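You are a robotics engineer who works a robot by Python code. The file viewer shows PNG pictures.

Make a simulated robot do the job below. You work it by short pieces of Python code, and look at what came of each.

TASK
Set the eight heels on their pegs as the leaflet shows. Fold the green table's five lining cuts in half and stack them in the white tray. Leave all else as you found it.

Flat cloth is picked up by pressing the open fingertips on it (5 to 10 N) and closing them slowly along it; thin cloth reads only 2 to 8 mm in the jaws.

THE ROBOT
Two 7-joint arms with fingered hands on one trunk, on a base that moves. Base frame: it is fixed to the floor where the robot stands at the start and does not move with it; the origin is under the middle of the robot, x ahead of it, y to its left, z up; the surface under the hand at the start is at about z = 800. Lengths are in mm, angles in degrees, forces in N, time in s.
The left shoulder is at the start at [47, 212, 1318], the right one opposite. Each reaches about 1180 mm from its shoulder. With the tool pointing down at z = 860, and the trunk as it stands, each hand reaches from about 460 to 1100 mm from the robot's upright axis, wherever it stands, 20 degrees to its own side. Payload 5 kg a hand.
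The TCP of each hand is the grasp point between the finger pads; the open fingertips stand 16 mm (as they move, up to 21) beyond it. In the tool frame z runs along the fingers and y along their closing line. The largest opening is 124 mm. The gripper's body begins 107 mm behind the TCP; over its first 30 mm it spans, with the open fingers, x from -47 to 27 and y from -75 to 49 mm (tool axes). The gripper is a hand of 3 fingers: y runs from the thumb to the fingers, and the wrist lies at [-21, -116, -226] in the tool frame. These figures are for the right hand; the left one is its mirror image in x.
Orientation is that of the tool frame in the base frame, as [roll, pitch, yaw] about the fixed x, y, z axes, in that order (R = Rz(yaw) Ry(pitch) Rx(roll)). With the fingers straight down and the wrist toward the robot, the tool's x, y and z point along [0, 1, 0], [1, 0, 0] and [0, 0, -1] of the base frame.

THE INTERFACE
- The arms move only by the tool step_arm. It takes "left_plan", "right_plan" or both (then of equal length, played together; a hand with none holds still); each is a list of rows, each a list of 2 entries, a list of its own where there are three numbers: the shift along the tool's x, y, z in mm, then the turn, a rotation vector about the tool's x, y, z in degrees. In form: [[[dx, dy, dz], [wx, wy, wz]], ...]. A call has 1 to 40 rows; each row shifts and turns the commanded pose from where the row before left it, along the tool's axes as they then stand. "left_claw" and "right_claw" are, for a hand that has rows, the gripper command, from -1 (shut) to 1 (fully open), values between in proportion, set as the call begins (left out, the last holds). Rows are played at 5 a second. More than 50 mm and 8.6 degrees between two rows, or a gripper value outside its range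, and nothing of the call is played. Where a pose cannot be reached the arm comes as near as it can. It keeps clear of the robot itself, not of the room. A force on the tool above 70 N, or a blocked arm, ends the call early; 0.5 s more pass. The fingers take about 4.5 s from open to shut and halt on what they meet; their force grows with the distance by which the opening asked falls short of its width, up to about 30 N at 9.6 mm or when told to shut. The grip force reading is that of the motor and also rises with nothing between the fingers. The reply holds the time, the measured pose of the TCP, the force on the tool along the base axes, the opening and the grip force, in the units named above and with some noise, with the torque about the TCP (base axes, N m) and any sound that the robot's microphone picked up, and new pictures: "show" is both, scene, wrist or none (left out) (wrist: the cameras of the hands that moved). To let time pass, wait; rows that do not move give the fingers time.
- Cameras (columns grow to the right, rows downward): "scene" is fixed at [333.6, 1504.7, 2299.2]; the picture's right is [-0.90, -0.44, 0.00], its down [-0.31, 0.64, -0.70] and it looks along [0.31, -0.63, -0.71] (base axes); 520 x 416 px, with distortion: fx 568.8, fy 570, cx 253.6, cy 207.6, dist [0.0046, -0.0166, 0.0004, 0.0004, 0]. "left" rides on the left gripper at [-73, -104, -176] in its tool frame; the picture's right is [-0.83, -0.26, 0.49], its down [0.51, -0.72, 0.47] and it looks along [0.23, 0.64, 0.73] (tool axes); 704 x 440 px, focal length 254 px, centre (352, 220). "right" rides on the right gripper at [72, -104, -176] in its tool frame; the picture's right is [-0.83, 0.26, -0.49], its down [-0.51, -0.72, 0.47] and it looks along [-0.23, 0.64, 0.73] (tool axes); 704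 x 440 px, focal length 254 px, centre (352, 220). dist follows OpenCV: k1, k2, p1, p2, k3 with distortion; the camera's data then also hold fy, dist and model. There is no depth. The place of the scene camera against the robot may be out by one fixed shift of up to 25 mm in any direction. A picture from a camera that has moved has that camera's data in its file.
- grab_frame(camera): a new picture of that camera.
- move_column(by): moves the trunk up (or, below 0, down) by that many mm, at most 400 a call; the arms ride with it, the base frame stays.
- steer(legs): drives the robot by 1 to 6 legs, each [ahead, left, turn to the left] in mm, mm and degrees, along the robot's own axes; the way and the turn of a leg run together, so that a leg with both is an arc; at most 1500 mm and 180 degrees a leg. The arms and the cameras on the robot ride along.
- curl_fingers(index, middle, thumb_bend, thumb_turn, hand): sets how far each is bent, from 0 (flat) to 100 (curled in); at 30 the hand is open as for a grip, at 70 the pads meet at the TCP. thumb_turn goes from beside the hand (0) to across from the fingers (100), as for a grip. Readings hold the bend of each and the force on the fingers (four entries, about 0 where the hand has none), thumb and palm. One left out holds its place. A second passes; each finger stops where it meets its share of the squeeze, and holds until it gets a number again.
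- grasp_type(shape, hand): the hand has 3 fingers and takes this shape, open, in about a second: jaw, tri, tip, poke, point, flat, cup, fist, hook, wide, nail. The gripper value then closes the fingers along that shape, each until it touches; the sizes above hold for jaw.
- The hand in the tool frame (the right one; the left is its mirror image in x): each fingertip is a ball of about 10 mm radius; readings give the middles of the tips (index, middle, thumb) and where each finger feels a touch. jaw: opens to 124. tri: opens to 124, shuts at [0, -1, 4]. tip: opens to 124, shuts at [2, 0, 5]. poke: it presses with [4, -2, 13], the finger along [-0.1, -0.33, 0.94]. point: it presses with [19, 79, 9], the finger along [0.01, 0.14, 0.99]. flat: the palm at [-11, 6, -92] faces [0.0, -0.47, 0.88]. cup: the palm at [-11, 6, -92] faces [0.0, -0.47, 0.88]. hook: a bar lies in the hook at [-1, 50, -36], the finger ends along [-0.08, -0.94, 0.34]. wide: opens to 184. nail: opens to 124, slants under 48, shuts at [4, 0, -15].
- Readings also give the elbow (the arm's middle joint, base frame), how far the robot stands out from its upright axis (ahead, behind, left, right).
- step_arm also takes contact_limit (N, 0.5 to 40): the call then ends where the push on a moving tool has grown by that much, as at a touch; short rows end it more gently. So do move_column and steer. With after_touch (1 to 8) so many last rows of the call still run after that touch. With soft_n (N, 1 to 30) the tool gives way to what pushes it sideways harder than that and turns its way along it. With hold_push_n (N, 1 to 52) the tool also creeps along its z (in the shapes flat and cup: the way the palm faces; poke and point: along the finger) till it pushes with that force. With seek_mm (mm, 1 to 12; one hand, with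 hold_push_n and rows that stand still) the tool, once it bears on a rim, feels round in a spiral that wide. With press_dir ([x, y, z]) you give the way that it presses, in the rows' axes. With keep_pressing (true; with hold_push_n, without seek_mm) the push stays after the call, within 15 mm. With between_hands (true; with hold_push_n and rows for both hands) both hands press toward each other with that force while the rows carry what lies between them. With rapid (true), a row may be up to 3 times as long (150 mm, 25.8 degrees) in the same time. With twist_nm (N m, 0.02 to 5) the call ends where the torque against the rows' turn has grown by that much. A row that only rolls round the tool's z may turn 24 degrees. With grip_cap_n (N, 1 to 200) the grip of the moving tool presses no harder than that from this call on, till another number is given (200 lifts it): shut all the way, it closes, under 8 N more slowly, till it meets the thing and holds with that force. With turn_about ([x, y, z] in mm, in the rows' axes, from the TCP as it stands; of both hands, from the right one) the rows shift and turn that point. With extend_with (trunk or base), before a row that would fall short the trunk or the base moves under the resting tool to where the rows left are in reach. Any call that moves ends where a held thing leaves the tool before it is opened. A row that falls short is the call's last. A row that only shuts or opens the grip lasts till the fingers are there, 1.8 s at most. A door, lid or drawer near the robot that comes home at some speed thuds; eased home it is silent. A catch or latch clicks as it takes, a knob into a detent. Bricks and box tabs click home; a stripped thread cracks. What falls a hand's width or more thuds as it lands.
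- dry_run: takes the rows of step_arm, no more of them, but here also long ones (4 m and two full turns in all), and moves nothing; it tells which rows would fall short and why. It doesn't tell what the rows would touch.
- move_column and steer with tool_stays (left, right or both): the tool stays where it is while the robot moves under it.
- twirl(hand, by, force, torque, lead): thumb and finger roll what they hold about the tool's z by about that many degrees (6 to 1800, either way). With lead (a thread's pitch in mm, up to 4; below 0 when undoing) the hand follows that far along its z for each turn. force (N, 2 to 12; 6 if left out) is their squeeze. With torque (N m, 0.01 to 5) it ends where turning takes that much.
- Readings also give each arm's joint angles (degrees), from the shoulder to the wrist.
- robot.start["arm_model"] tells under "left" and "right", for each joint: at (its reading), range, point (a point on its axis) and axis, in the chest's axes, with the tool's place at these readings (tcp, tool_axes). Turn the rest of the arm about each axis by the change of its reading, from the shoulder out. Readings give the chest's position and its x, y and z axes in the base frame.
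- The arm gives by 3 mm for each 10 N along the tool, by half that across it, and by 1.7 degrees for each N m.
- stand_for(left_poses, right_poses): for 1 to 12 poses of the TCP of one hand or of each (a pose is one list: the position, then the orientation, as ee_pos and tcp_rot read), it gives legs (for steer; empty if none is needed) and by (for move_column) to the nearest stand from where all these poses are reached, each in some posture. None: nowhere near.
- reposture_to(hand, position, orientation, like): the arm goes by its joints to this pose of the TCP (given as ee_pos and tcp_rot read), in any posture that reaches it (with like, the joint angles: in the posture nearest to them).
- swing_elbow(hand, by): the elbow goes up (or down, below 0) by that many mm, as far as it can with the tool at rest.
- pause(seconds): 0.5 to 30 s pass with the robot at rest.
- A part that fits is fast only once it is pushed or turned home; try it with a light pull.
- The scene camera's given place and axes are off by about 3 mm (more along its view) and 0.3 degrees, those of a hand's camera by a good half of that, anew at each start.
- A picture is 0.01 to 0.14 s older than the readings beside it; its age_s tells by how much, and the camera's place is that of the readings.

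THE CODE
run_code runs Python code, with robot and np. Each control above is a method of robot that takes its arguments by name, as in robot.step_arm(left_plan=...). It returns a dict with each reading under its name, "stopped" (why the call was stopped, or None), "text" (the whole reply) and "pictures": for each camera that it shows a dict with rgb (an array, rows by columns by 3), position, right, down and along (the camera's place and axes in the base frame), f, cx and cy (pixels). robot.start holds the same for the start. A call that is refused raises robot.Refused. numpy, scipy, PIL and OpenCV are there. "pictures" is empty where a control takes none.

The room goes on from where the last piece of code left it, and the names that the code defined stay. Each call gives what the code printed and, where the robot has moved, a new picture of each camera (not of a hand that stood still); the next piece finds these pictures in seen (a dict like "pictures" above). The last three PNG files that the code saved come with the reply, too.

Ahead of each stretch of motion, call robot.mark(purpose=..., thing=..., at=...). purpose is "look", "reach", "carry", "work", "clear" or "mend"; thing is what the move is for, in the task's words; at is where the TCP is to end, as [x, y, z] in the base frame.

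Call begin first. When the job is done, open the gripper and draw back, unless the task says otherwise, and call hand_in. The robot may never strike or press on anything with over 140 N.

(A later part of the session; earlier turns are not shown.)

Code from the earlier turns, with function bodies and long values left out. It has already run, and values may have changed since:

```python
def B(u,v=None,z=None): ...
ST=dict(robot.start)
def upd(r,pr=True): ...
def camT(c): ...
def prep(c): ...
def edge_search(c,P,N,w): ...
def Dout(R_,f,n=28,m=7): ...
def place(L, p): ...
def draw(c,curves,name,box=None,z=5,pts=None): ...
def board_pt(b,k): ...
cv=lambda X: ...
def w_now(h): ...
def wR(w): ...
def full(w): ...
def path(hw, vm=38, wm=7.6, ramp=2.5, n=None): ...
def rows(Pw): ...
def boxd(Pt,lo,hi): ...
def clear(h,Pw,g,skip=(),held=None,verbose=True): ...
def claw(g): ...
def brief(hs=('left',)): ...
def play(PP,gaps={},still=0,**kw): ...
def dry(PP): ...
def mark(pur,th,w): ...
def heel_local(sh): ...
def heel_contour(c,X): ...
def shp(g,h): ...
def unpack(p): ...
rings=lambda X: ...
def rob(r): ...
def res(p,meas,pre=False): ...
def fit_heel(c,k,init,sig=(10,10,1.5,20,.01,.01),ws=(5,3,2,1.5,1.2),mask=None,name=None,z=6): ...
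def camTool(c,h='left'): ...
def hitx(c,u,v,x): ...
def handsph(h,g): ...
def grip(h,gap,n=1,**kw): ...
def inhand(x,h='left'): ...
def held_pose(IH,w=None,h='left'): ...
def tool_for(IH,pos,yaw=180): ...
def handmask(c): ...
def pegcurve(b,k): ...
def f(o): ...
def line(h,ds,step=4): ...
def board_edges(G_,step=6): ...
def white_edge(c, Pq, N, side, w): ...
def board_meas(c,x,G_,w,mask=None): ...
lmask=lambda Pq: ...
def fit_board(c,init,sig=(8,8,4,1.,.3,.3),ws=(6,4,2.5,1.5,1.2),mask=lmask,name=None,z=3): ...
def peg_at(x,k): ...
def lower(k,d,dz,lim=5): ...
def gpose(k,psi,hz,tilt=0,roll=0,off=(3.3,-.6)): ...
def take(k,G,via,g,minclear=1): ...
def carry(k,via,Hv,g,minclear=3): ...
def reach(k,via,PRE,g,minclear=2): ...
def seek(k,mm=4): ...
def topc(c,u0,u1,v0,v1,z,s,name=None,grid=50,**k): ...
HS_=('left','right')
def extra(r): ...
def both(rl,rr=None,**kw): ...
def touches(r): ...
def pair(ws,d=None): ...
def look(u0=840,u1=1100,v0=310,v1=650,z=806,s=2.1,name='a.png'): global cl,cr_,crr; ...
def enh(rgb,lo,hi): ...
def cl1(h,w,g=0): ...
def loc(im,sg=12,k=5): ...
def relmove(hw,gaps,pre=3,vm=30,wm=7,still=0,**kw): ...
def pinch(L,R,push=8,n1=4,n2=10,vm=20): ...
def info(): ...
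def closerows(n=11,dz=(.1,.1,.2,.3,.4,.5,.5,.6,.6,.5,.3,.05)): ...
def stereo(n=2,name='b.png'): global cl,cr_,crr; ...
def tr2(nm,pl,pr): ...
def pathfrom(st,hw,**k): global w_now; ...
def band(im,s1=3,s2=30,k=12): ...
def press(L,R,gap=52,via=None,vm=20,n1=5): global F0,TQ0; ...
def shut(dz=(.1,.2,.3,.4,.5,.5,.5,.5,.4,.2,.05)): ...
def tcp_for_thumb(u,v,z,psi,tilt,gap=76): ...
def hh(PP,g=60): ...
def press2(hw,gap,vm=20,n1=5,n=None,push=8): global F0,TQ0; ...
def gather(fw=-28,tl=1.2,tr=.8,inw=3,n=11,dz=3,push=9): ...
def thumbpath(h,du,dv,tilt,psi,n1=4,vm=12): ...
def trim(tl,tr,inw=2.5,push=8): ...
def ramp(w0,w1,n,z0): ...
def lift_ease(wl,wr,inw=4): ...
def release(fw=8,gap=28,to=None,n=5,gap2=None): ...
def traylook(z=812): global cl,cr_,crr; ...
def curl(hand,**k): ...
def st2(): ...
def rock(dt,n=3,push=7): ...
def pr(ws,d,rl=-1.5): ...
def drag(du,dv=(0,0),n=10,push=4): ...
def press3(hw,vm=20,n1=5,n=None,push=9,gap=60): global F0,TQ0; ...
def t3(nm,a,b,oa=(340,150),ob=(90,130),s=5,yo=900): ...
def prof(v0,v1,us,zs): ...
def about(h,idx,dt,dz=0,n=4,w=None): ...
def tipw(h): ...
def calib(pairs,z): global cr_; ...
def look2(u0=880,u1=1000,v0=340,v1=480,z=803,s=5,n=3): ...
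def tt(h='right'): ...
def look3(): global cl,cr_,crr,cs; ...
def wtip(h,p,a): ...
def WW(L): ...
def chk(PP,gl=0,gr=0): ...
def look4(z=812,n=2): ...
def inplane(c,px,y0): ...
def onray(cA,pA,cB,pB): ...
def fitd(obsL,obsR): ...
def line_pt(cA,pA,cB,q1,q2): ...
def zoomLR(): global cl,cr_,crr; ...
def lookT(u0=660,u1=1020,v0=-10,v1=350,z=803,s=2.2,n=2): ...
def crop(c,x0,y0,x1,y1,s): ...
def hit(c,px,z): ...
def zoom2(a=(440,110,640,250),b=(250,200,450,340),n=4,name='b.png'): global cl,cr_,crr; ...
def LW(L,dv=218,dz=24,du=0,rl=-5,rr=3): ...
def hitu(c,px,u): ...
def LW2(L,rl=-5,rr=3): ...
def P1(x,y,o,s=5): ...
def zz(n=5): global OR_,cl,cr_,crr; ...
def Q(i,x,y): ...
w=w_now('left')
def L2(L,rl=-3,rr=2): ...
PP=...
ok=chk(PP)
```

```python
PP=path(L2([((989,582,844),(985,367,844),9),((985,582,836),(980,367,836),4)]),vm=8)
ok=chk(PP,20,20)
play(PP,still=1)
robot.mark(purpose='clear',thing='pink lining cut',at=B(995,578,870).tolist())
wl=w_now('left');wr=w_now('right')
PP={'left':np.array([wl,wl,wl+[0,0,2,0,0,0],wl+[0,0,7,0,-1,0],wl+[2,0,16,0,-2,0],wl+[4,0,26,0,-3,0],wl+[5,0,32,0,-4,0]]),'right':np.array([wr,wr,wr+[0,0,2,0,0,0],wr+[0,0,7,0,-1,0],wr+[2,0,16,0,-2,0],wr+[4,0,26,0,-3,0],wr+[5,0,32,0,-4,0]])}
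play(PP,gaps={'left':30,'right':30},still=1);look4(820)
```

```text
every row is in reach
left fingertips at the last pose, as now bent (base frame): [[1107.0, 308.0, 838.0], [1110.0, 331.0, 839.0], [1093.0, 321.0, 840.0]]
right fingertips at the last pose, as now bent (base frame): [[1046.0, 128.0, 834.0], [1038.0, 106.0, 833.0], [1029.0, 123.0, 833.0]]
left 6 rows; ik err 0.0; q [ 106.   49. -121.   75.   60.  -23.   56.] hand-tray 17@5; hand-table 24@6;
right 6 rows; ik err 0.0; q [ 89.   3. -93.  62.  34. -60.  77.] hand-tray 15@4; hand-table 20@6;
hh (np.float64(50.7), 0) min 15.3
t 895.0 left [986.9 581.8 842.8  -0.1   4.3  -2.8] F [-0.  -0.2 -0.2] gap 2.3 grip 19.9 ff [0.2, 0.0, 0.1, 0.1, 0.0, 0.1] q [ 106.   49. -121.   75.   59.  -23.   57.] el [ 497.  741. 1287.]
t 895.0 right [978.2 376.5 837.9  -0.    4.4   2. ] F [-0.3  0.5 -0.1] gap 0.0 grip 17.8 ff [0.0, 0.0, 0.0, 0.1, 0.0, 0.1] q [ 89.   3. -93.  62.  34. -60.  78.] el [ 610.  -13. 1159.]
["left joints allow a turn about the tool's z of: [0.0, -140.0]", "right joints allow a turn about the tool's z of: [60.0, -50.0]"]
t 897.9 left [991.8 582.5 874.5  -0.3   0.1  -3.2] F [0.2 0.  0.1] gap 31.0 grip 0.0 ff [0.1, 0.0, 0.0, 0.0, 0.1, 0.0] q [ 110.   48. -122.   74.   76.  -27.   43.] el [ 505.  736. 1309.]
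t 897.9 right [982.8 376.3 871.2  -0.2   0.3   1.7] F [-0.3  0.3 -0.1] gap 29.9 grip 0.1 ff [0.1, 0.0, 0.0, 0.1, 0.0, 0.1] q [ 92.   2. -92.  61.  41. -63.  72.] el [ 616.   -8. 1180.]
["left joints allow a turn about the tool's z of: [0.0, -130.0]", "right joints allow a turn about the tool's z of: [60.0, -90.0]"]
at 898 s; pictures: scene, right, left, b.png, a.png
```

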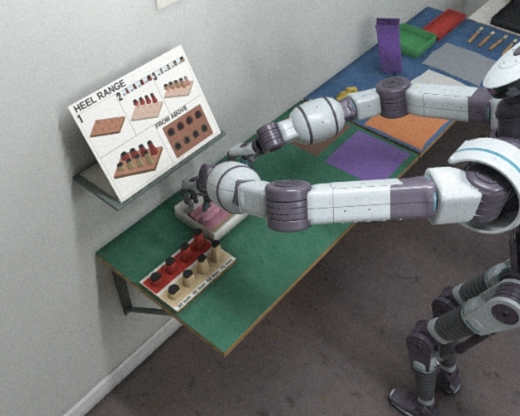

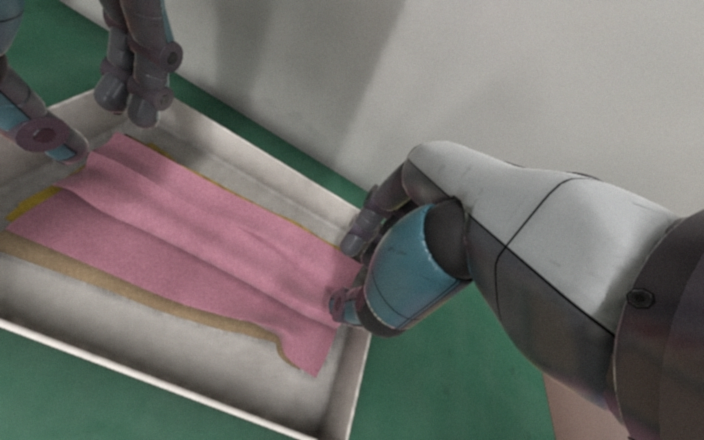

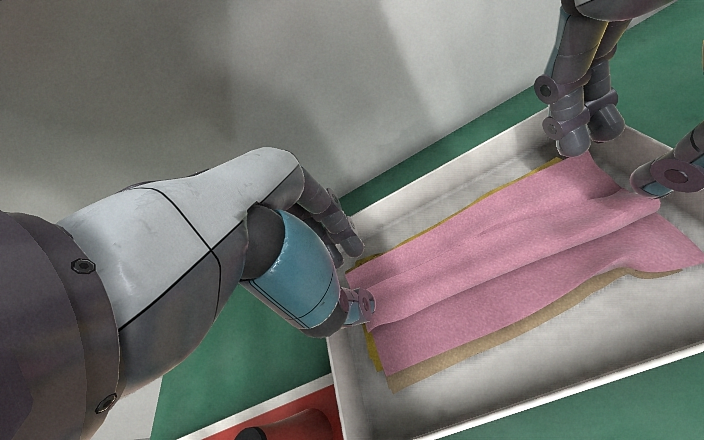

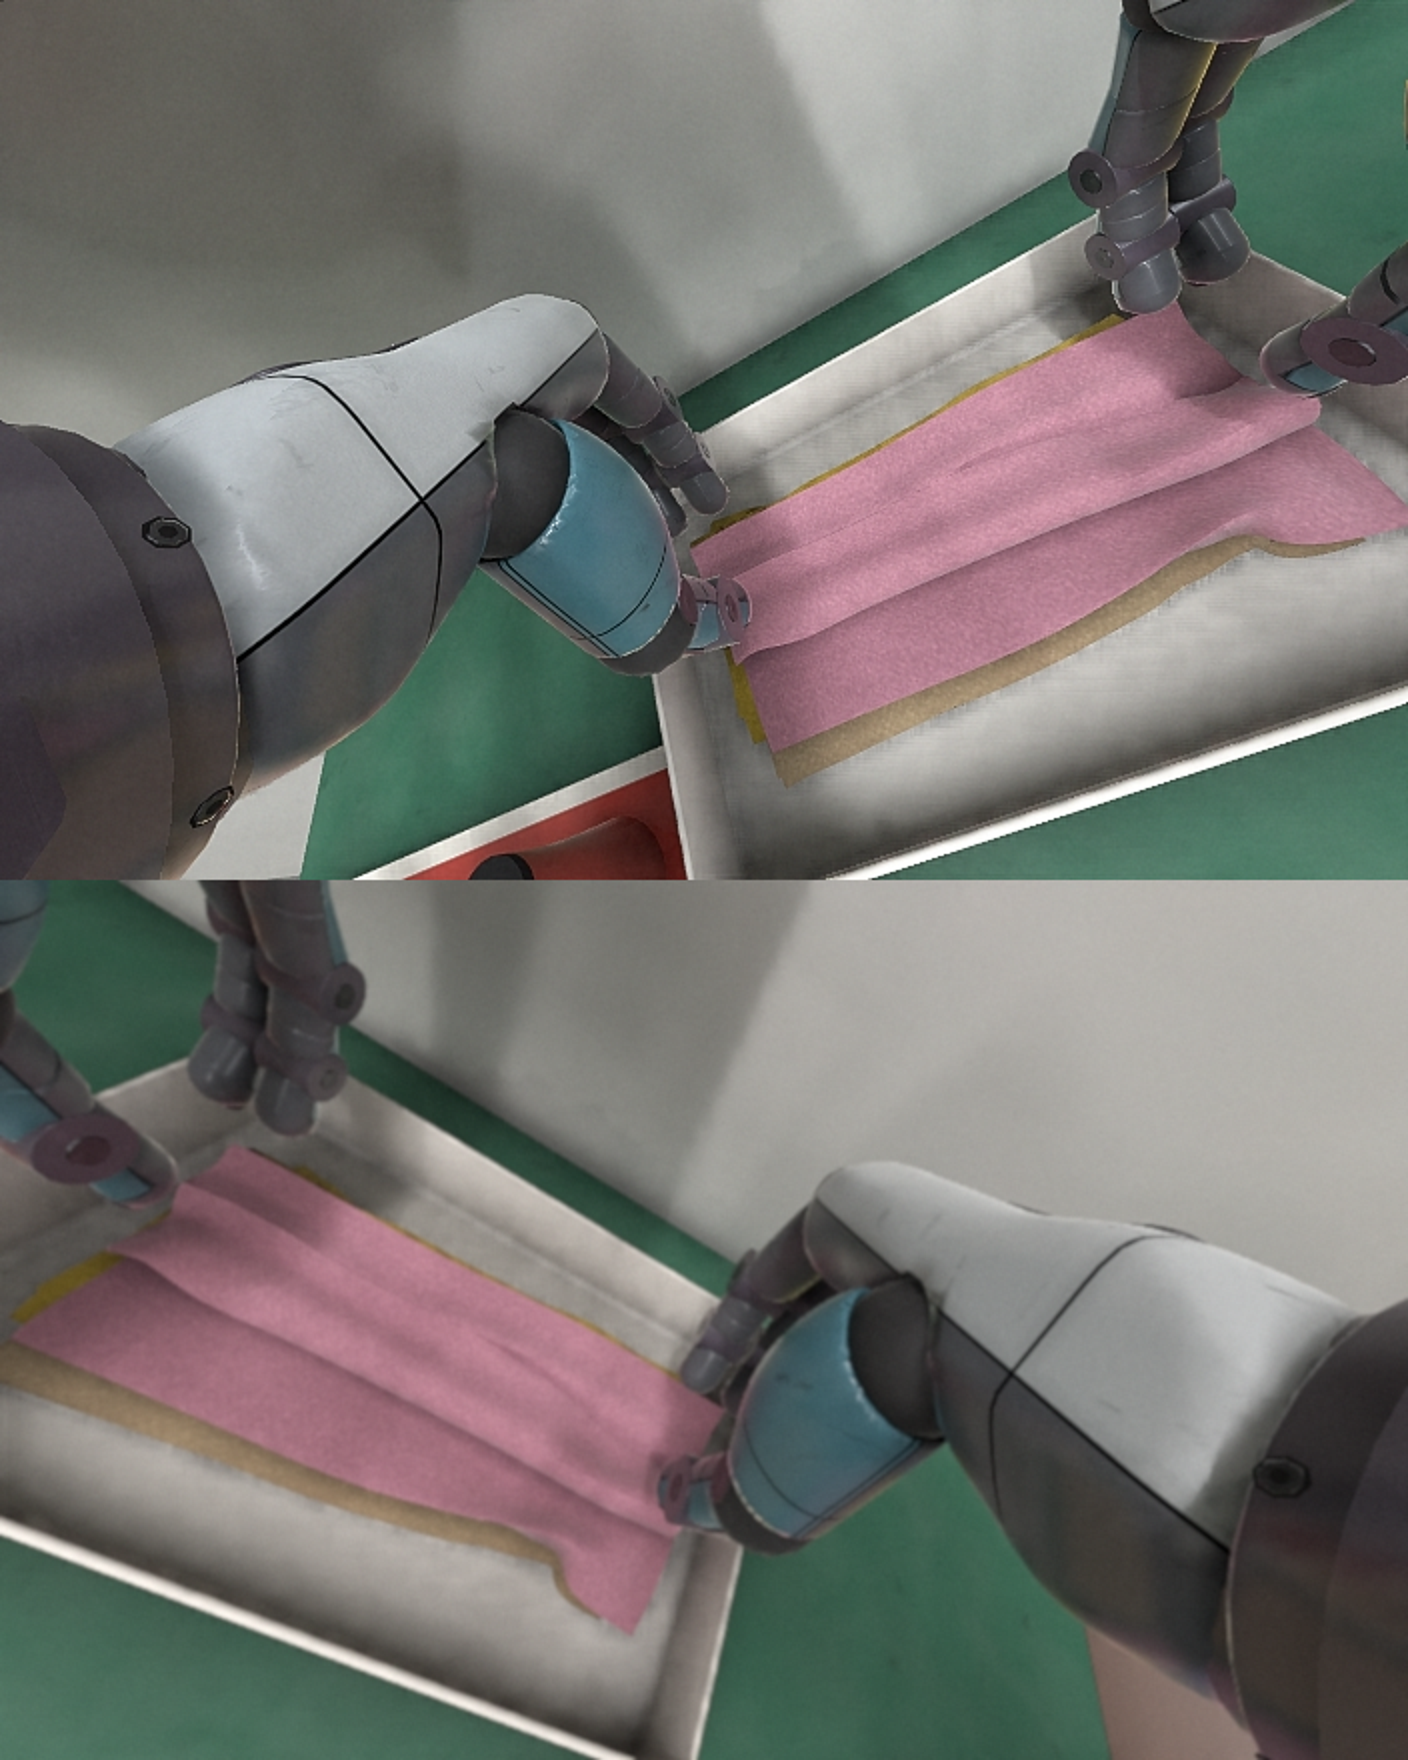

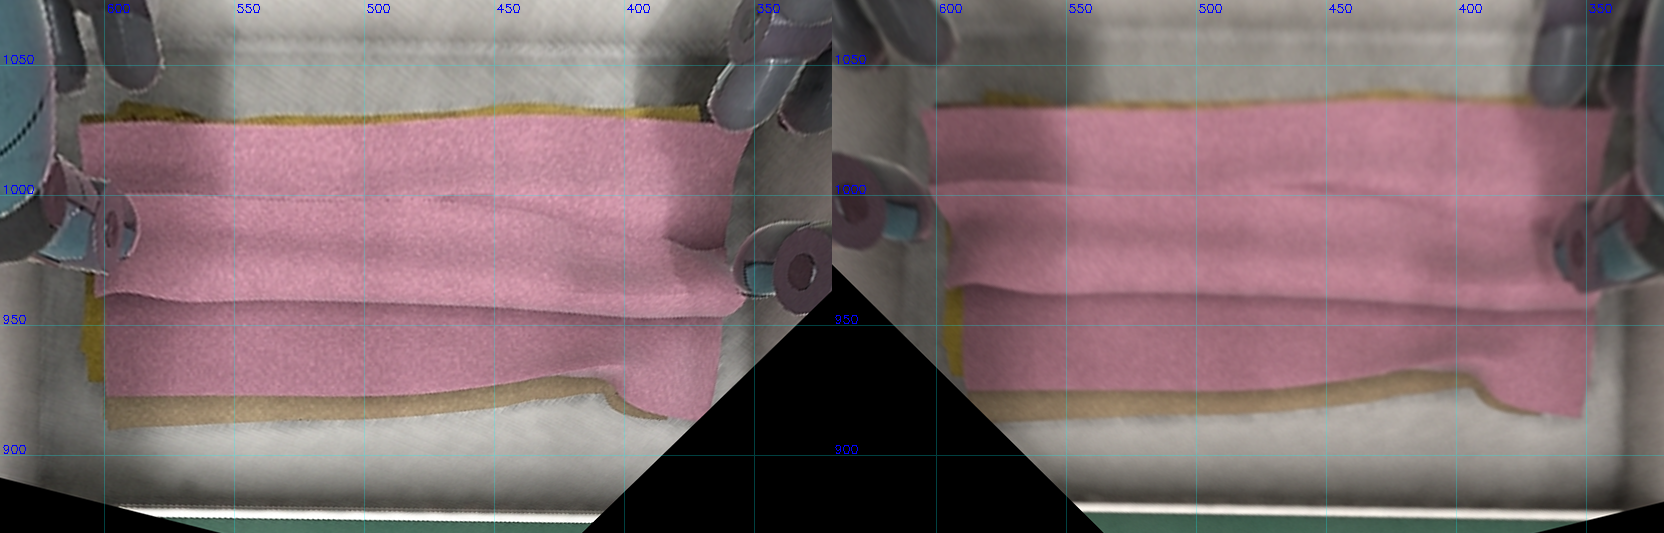

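```python
robot.mark(purpose='mend',thing='pink lining cut',at=B(990,556,828).tolist())
for h in HS_:
    upd(robot.grasp_type(shape='poke',hand=h));print(ST[h+'_fingertips'])
def wf(h,p,a,i=0):
    w=np.r_[0,0,0,a];return np.r_[np.array(p)-wR(w)@np.array(ST[h+'_fingertips'][i]),a]
PP=path({'left':[wf('left',(991,560,850),(0,2,-8)),wf('left',(991,556,832),(0,2,-9))],'right':[wf('right',(980,405,846),(0,2,8)),wf('right',(980,409,828),(0,2,9))]},vm=10)
ok=chk(PP,0,0)
if ok[0] and ok[2]>10:
    play(PP,still=1);print(tt('left'),tt('right'));look4(822)
```

```text
[[-2.7, 8.7, 6.2], [12.6, -3.0, -52.8], [-15.3, -1.1, -43.7]]
[[4.2, 5.8, 5.9], [-13.3, -4.0, -55.0], [14.1, -1.6, -44.2]]
every row is in reach
left fingertips at the last pose, as now bent (base frame): [[1098.0, 292.0, 832.0], [1098.0, 319.0, 890.0], [1092.0, 297.0, 886.0]]
right fingertips at the last pose, as now bent (base frame): [[1051.0, 152.0, 828.0], [1033.0, 130.0, 885.0], [1044.0, 157.0, 879.0]]
left 8 rows; ik err 0.0; q [ 105.   47. -121.   72.   75.  -20.   46.] hand-table 18@8; hand-tray 23@0;
right 8 rows; ik err 0.0; q [ 88.   2. -91.  61.  36. -56.  78.] hand-table 15@8; hand-tray 20@0;
hh (np.float64(44.4), 8) min 19.6
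t 903.2 left [989.9 560.  835.8  -0.    2.   -8.9] F [ 0.2 -0.6  0.3] gap 0.0 grip 0.1 ff [0.0, 0.1, 0.1, 0.0, 0.1, 0.0] q [ 105.   47. -121.   72.   76.  -20.   46.] el [ 506.  731. 1282.]
t 903.2 right [974.  403.9 832.9  -0.    1.9   8.8] F [ 0.4  0.1 -0.1] gap 0.0 grip 0.1 ff [0.0, 0.0, 0.0, 0.1, 0.0, 0.1] q [ 87.   2. -90.  60.  36. -56.  77.] el [ 604.   -6. 1146.]
["left joints allow a turn about the tool's z of: [0.0, -130.0]", "right joints allow a turn about the tool's z of: [60.0, -40.0]"]
[[991.1, 555.8, 832.0], [984.5, 581.5, 889.5], [984.6, 558.5, 886.4]] [[975.8, 409.3, 829.4], [968.2, 382.6, 887.1], [966.7, 403.9, 883.3]]
at 903 s; pictures: scene, right, left, b.png, a.png
```

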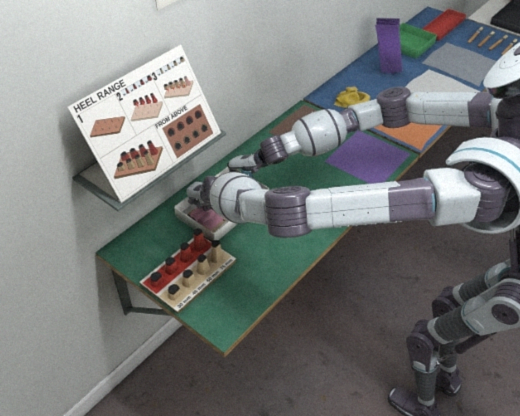

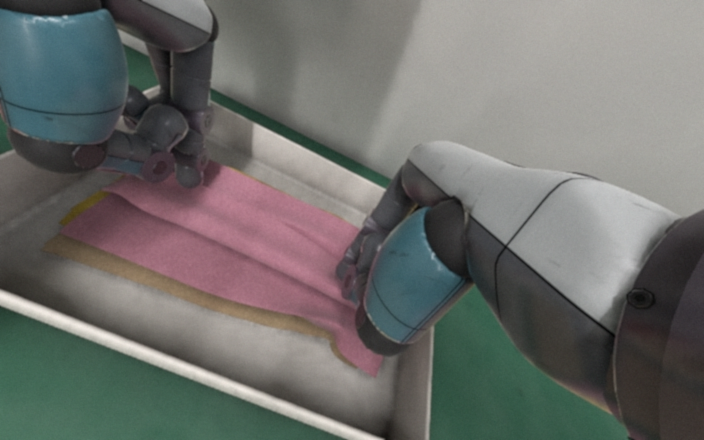

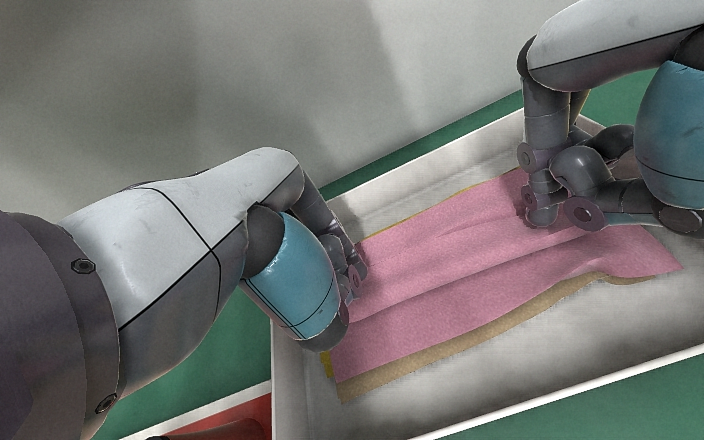

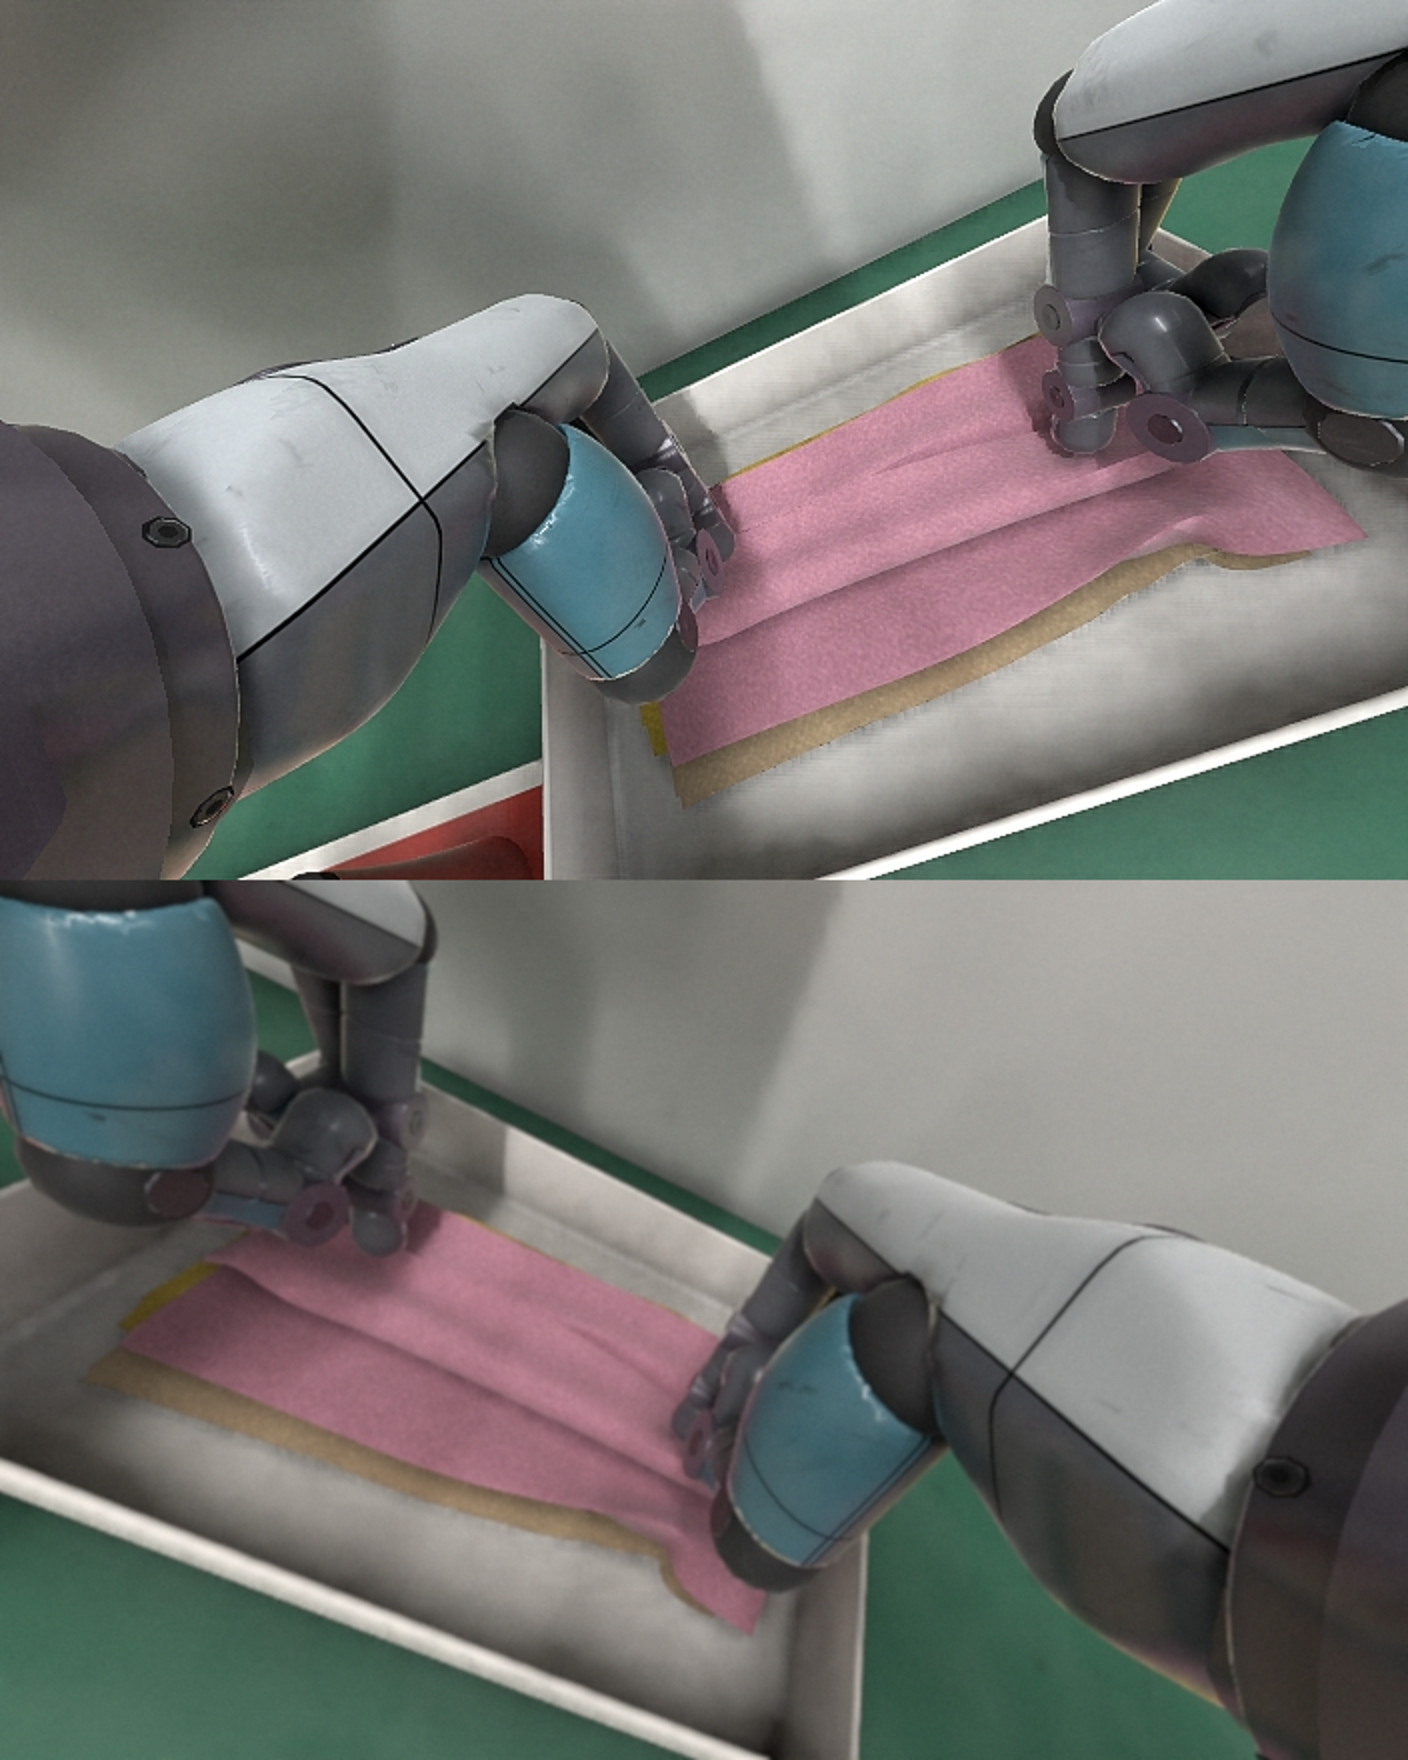

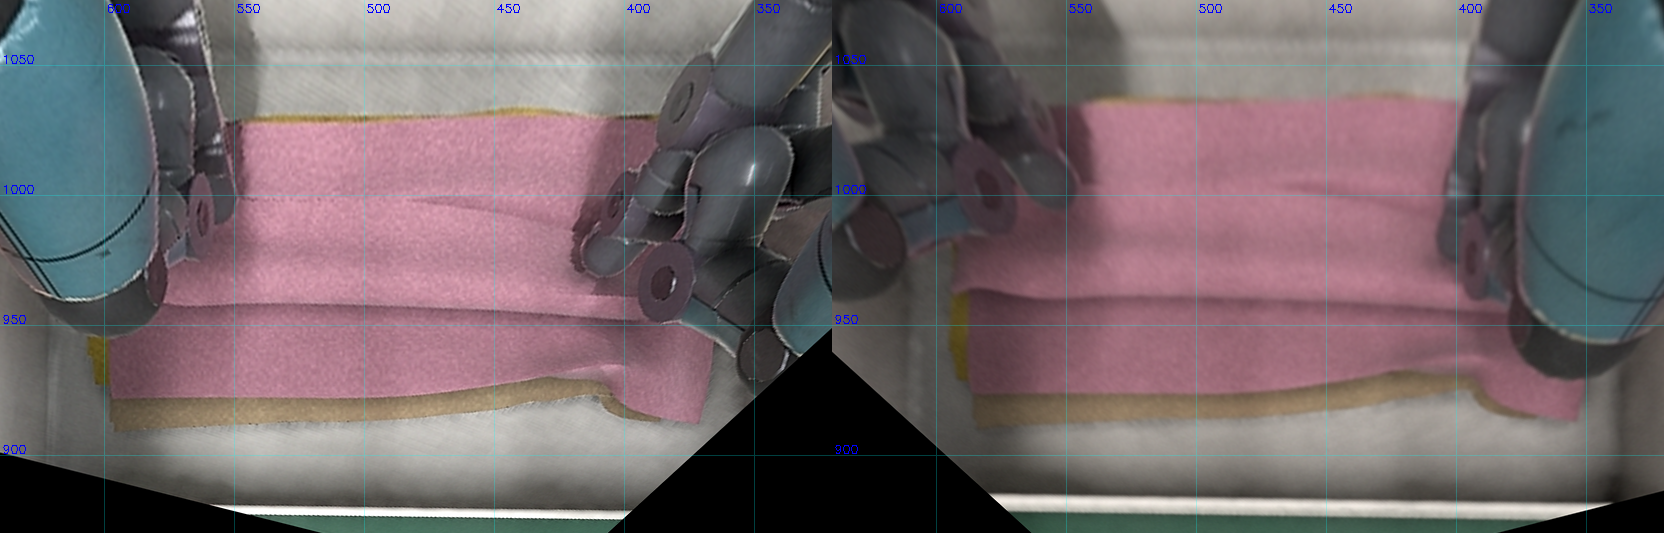

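```python
PP=path({'left':[wf('left',(991,556,825),(0,1,-9)),wf('left',(984,556,824),(0,0,-9)),wf('left',(966,556,824),(0,-2,-9))],'right':[wf('right',(983,409,822),(0,1,9)),wf('right',(977,409,820.5),(0,0,9)),wf('right',(961,409,820.5),(0,-2,9))]},vm=4.5)
play(PP,still=1);print(tt('left'),tt('right'));look4(822)
```

```text
t 905.8 left [965.3 560.8 827.1  -0.   -1.8  -9.1] F [ 0.2 -0.   0.2] gap 0.0 grip 0.0 ff [0.1, 0.0, 0.1, 0.0, 0.0, 0.0] q [ 105.   49. -121.   74.   80.  -23.   41.] el [ 500.  739. 1283.]
t 905.8 right [959.5 403.9 824.3  -0.   -1.9   9.1] F [-0.1 -0.1 -0.2] gap 0.0 grip 0.1 ff [0.0, 0.1, 0.0, 0.1, 0.0, 0.0] q [ 87.   2. -90.  61.  41. -56.  75.] el [ 604.   -8. 1145.]
["left joints allow a turn about the tool's z of: [0.0, -130.0]", "right joints allow a turn about the tool's z of: [60.0, -40.0]"]
[[966.1, 556.6, 823.3], [963.5, 582.6, 880.9], [963.2, 559.5, 877.9]] [[961.1, 409.3, 820.8], [957.5, 382.2, 878.7], [955.6, 403.6, 875.0]]
at 906 s; pictures: scene, right, left, b.png, a.png
```

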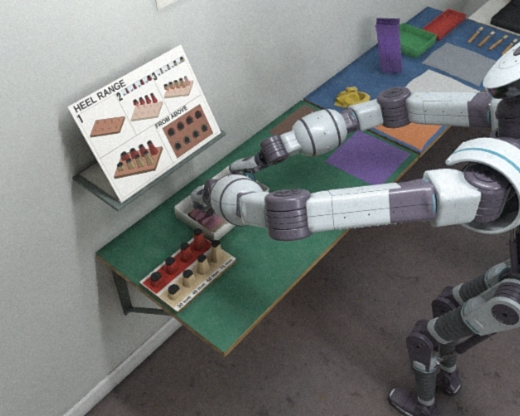

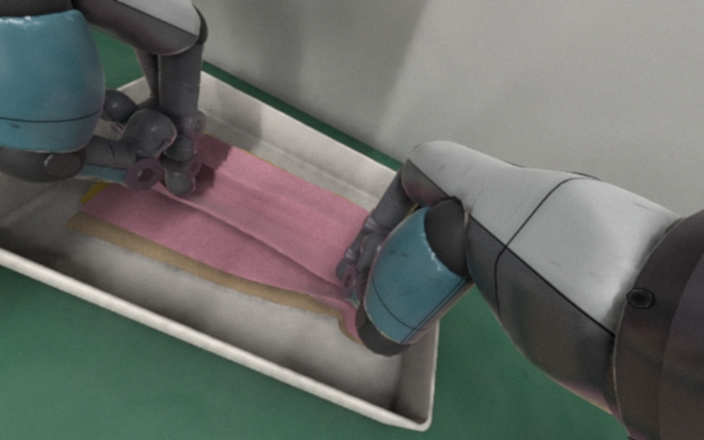

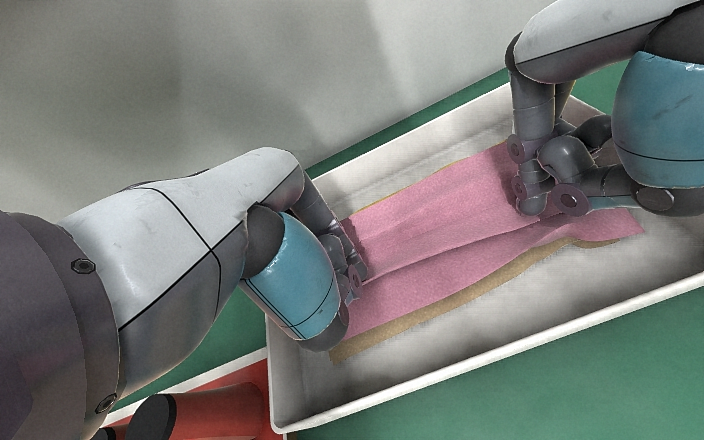

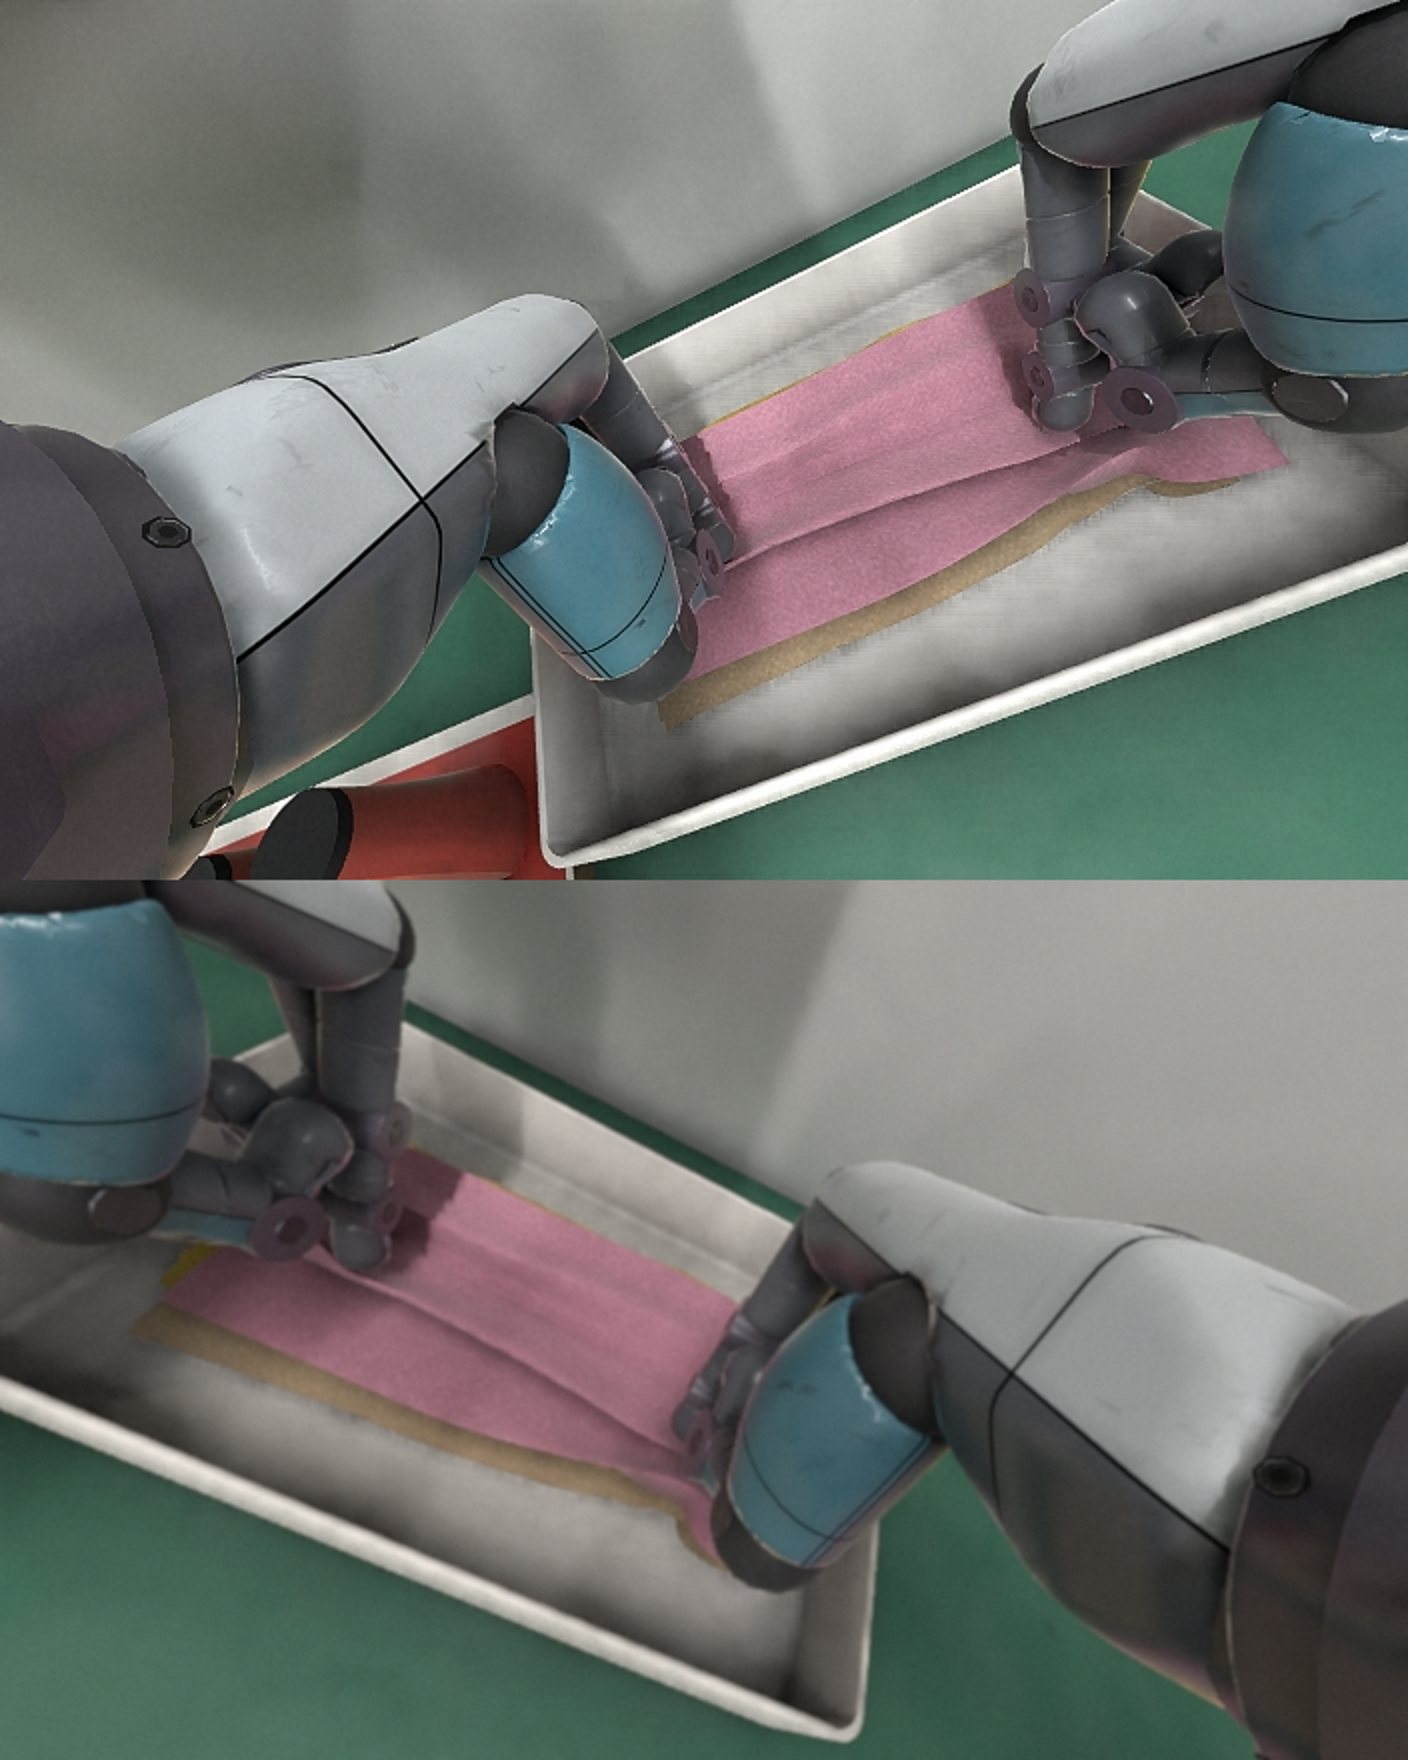

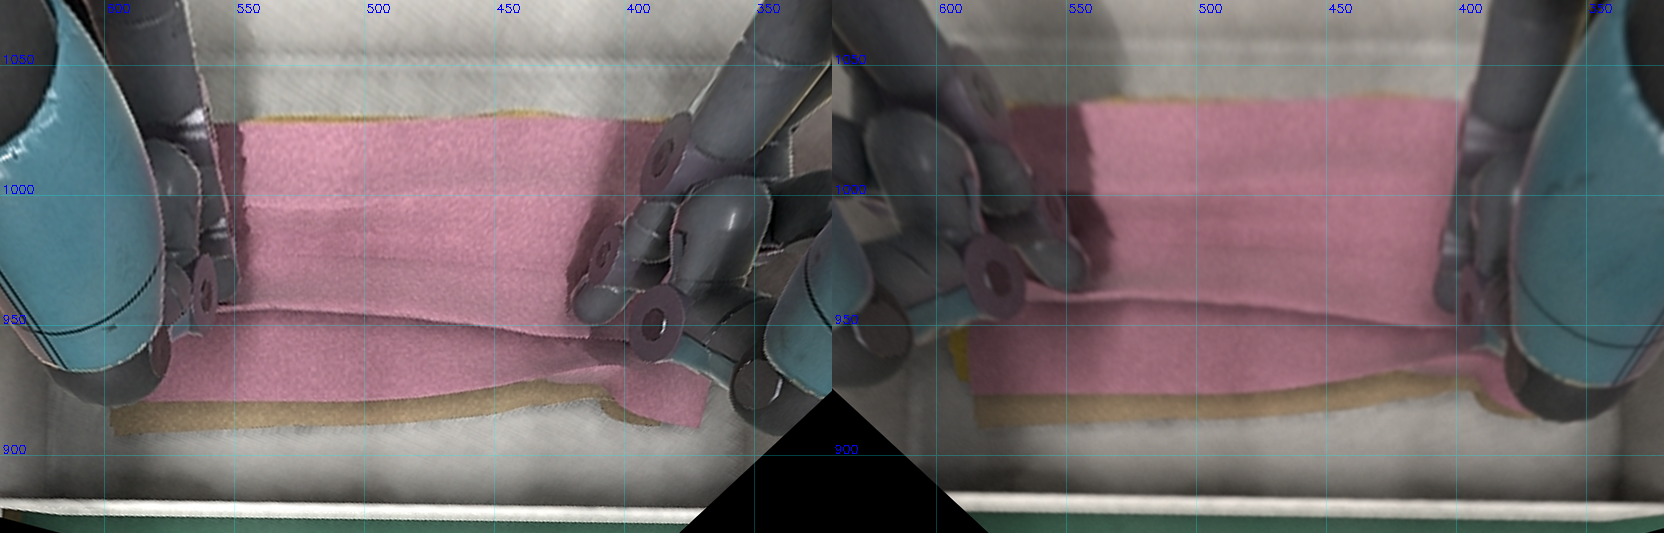

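```python
PP=path({'left':[wf('left',(953,556,823),(0,-3,-9)),wf('left',(940,556,822.5),(0,-5,-9))],'right':[wf('right',(950,409,820.5),(0,-3,9)),wf('right',(938,409,821),(0,-5,9))]},vm=5)
play(PP,still=1);print(tt('left'),tt('right'));look4(822)
```

```text
t 908.0 left [939.7 559.5 826.5   0.1  -5.2  -8.7] F [ 0.  -0.5  0.3] gap 0.0 grip 0.0 ff [0.0, 0.1, 0.1, 0.0, 0.0, 0.1] q [ 107.   50. -122.   77.   82.  -26.   40.] el [ 493.  746. 1291.]
t 908.0 right [936.6 403.3 824.1  -0.   -4.7   9.1] F [-0.1  0.5 -0.1] gap 0.0 grip 0.0 ff [0.0, 0.1, 0.0, 0.0, 0.0, 0.0] q [ 87.   4. -90.  64.  42. -59.  74.] el [ 604.  -18. 1143.]
["left joints allow a turn about the tool's z of: [0.0, -140.0]", "right joints allow a turn about the tool's z of: [70.0, -90.0]"]
[[940.3, 555.3, 822.6], [941.3, 580.9, 880.5], [940.6, 557.8, 877.4]] [[938.0, 408.7, 820.5], [937.4, 381.6, 878.5], [935.1, 402.9, 875.0]]
at 908 s; pictures: scene, right, left, b.png, a.png
```

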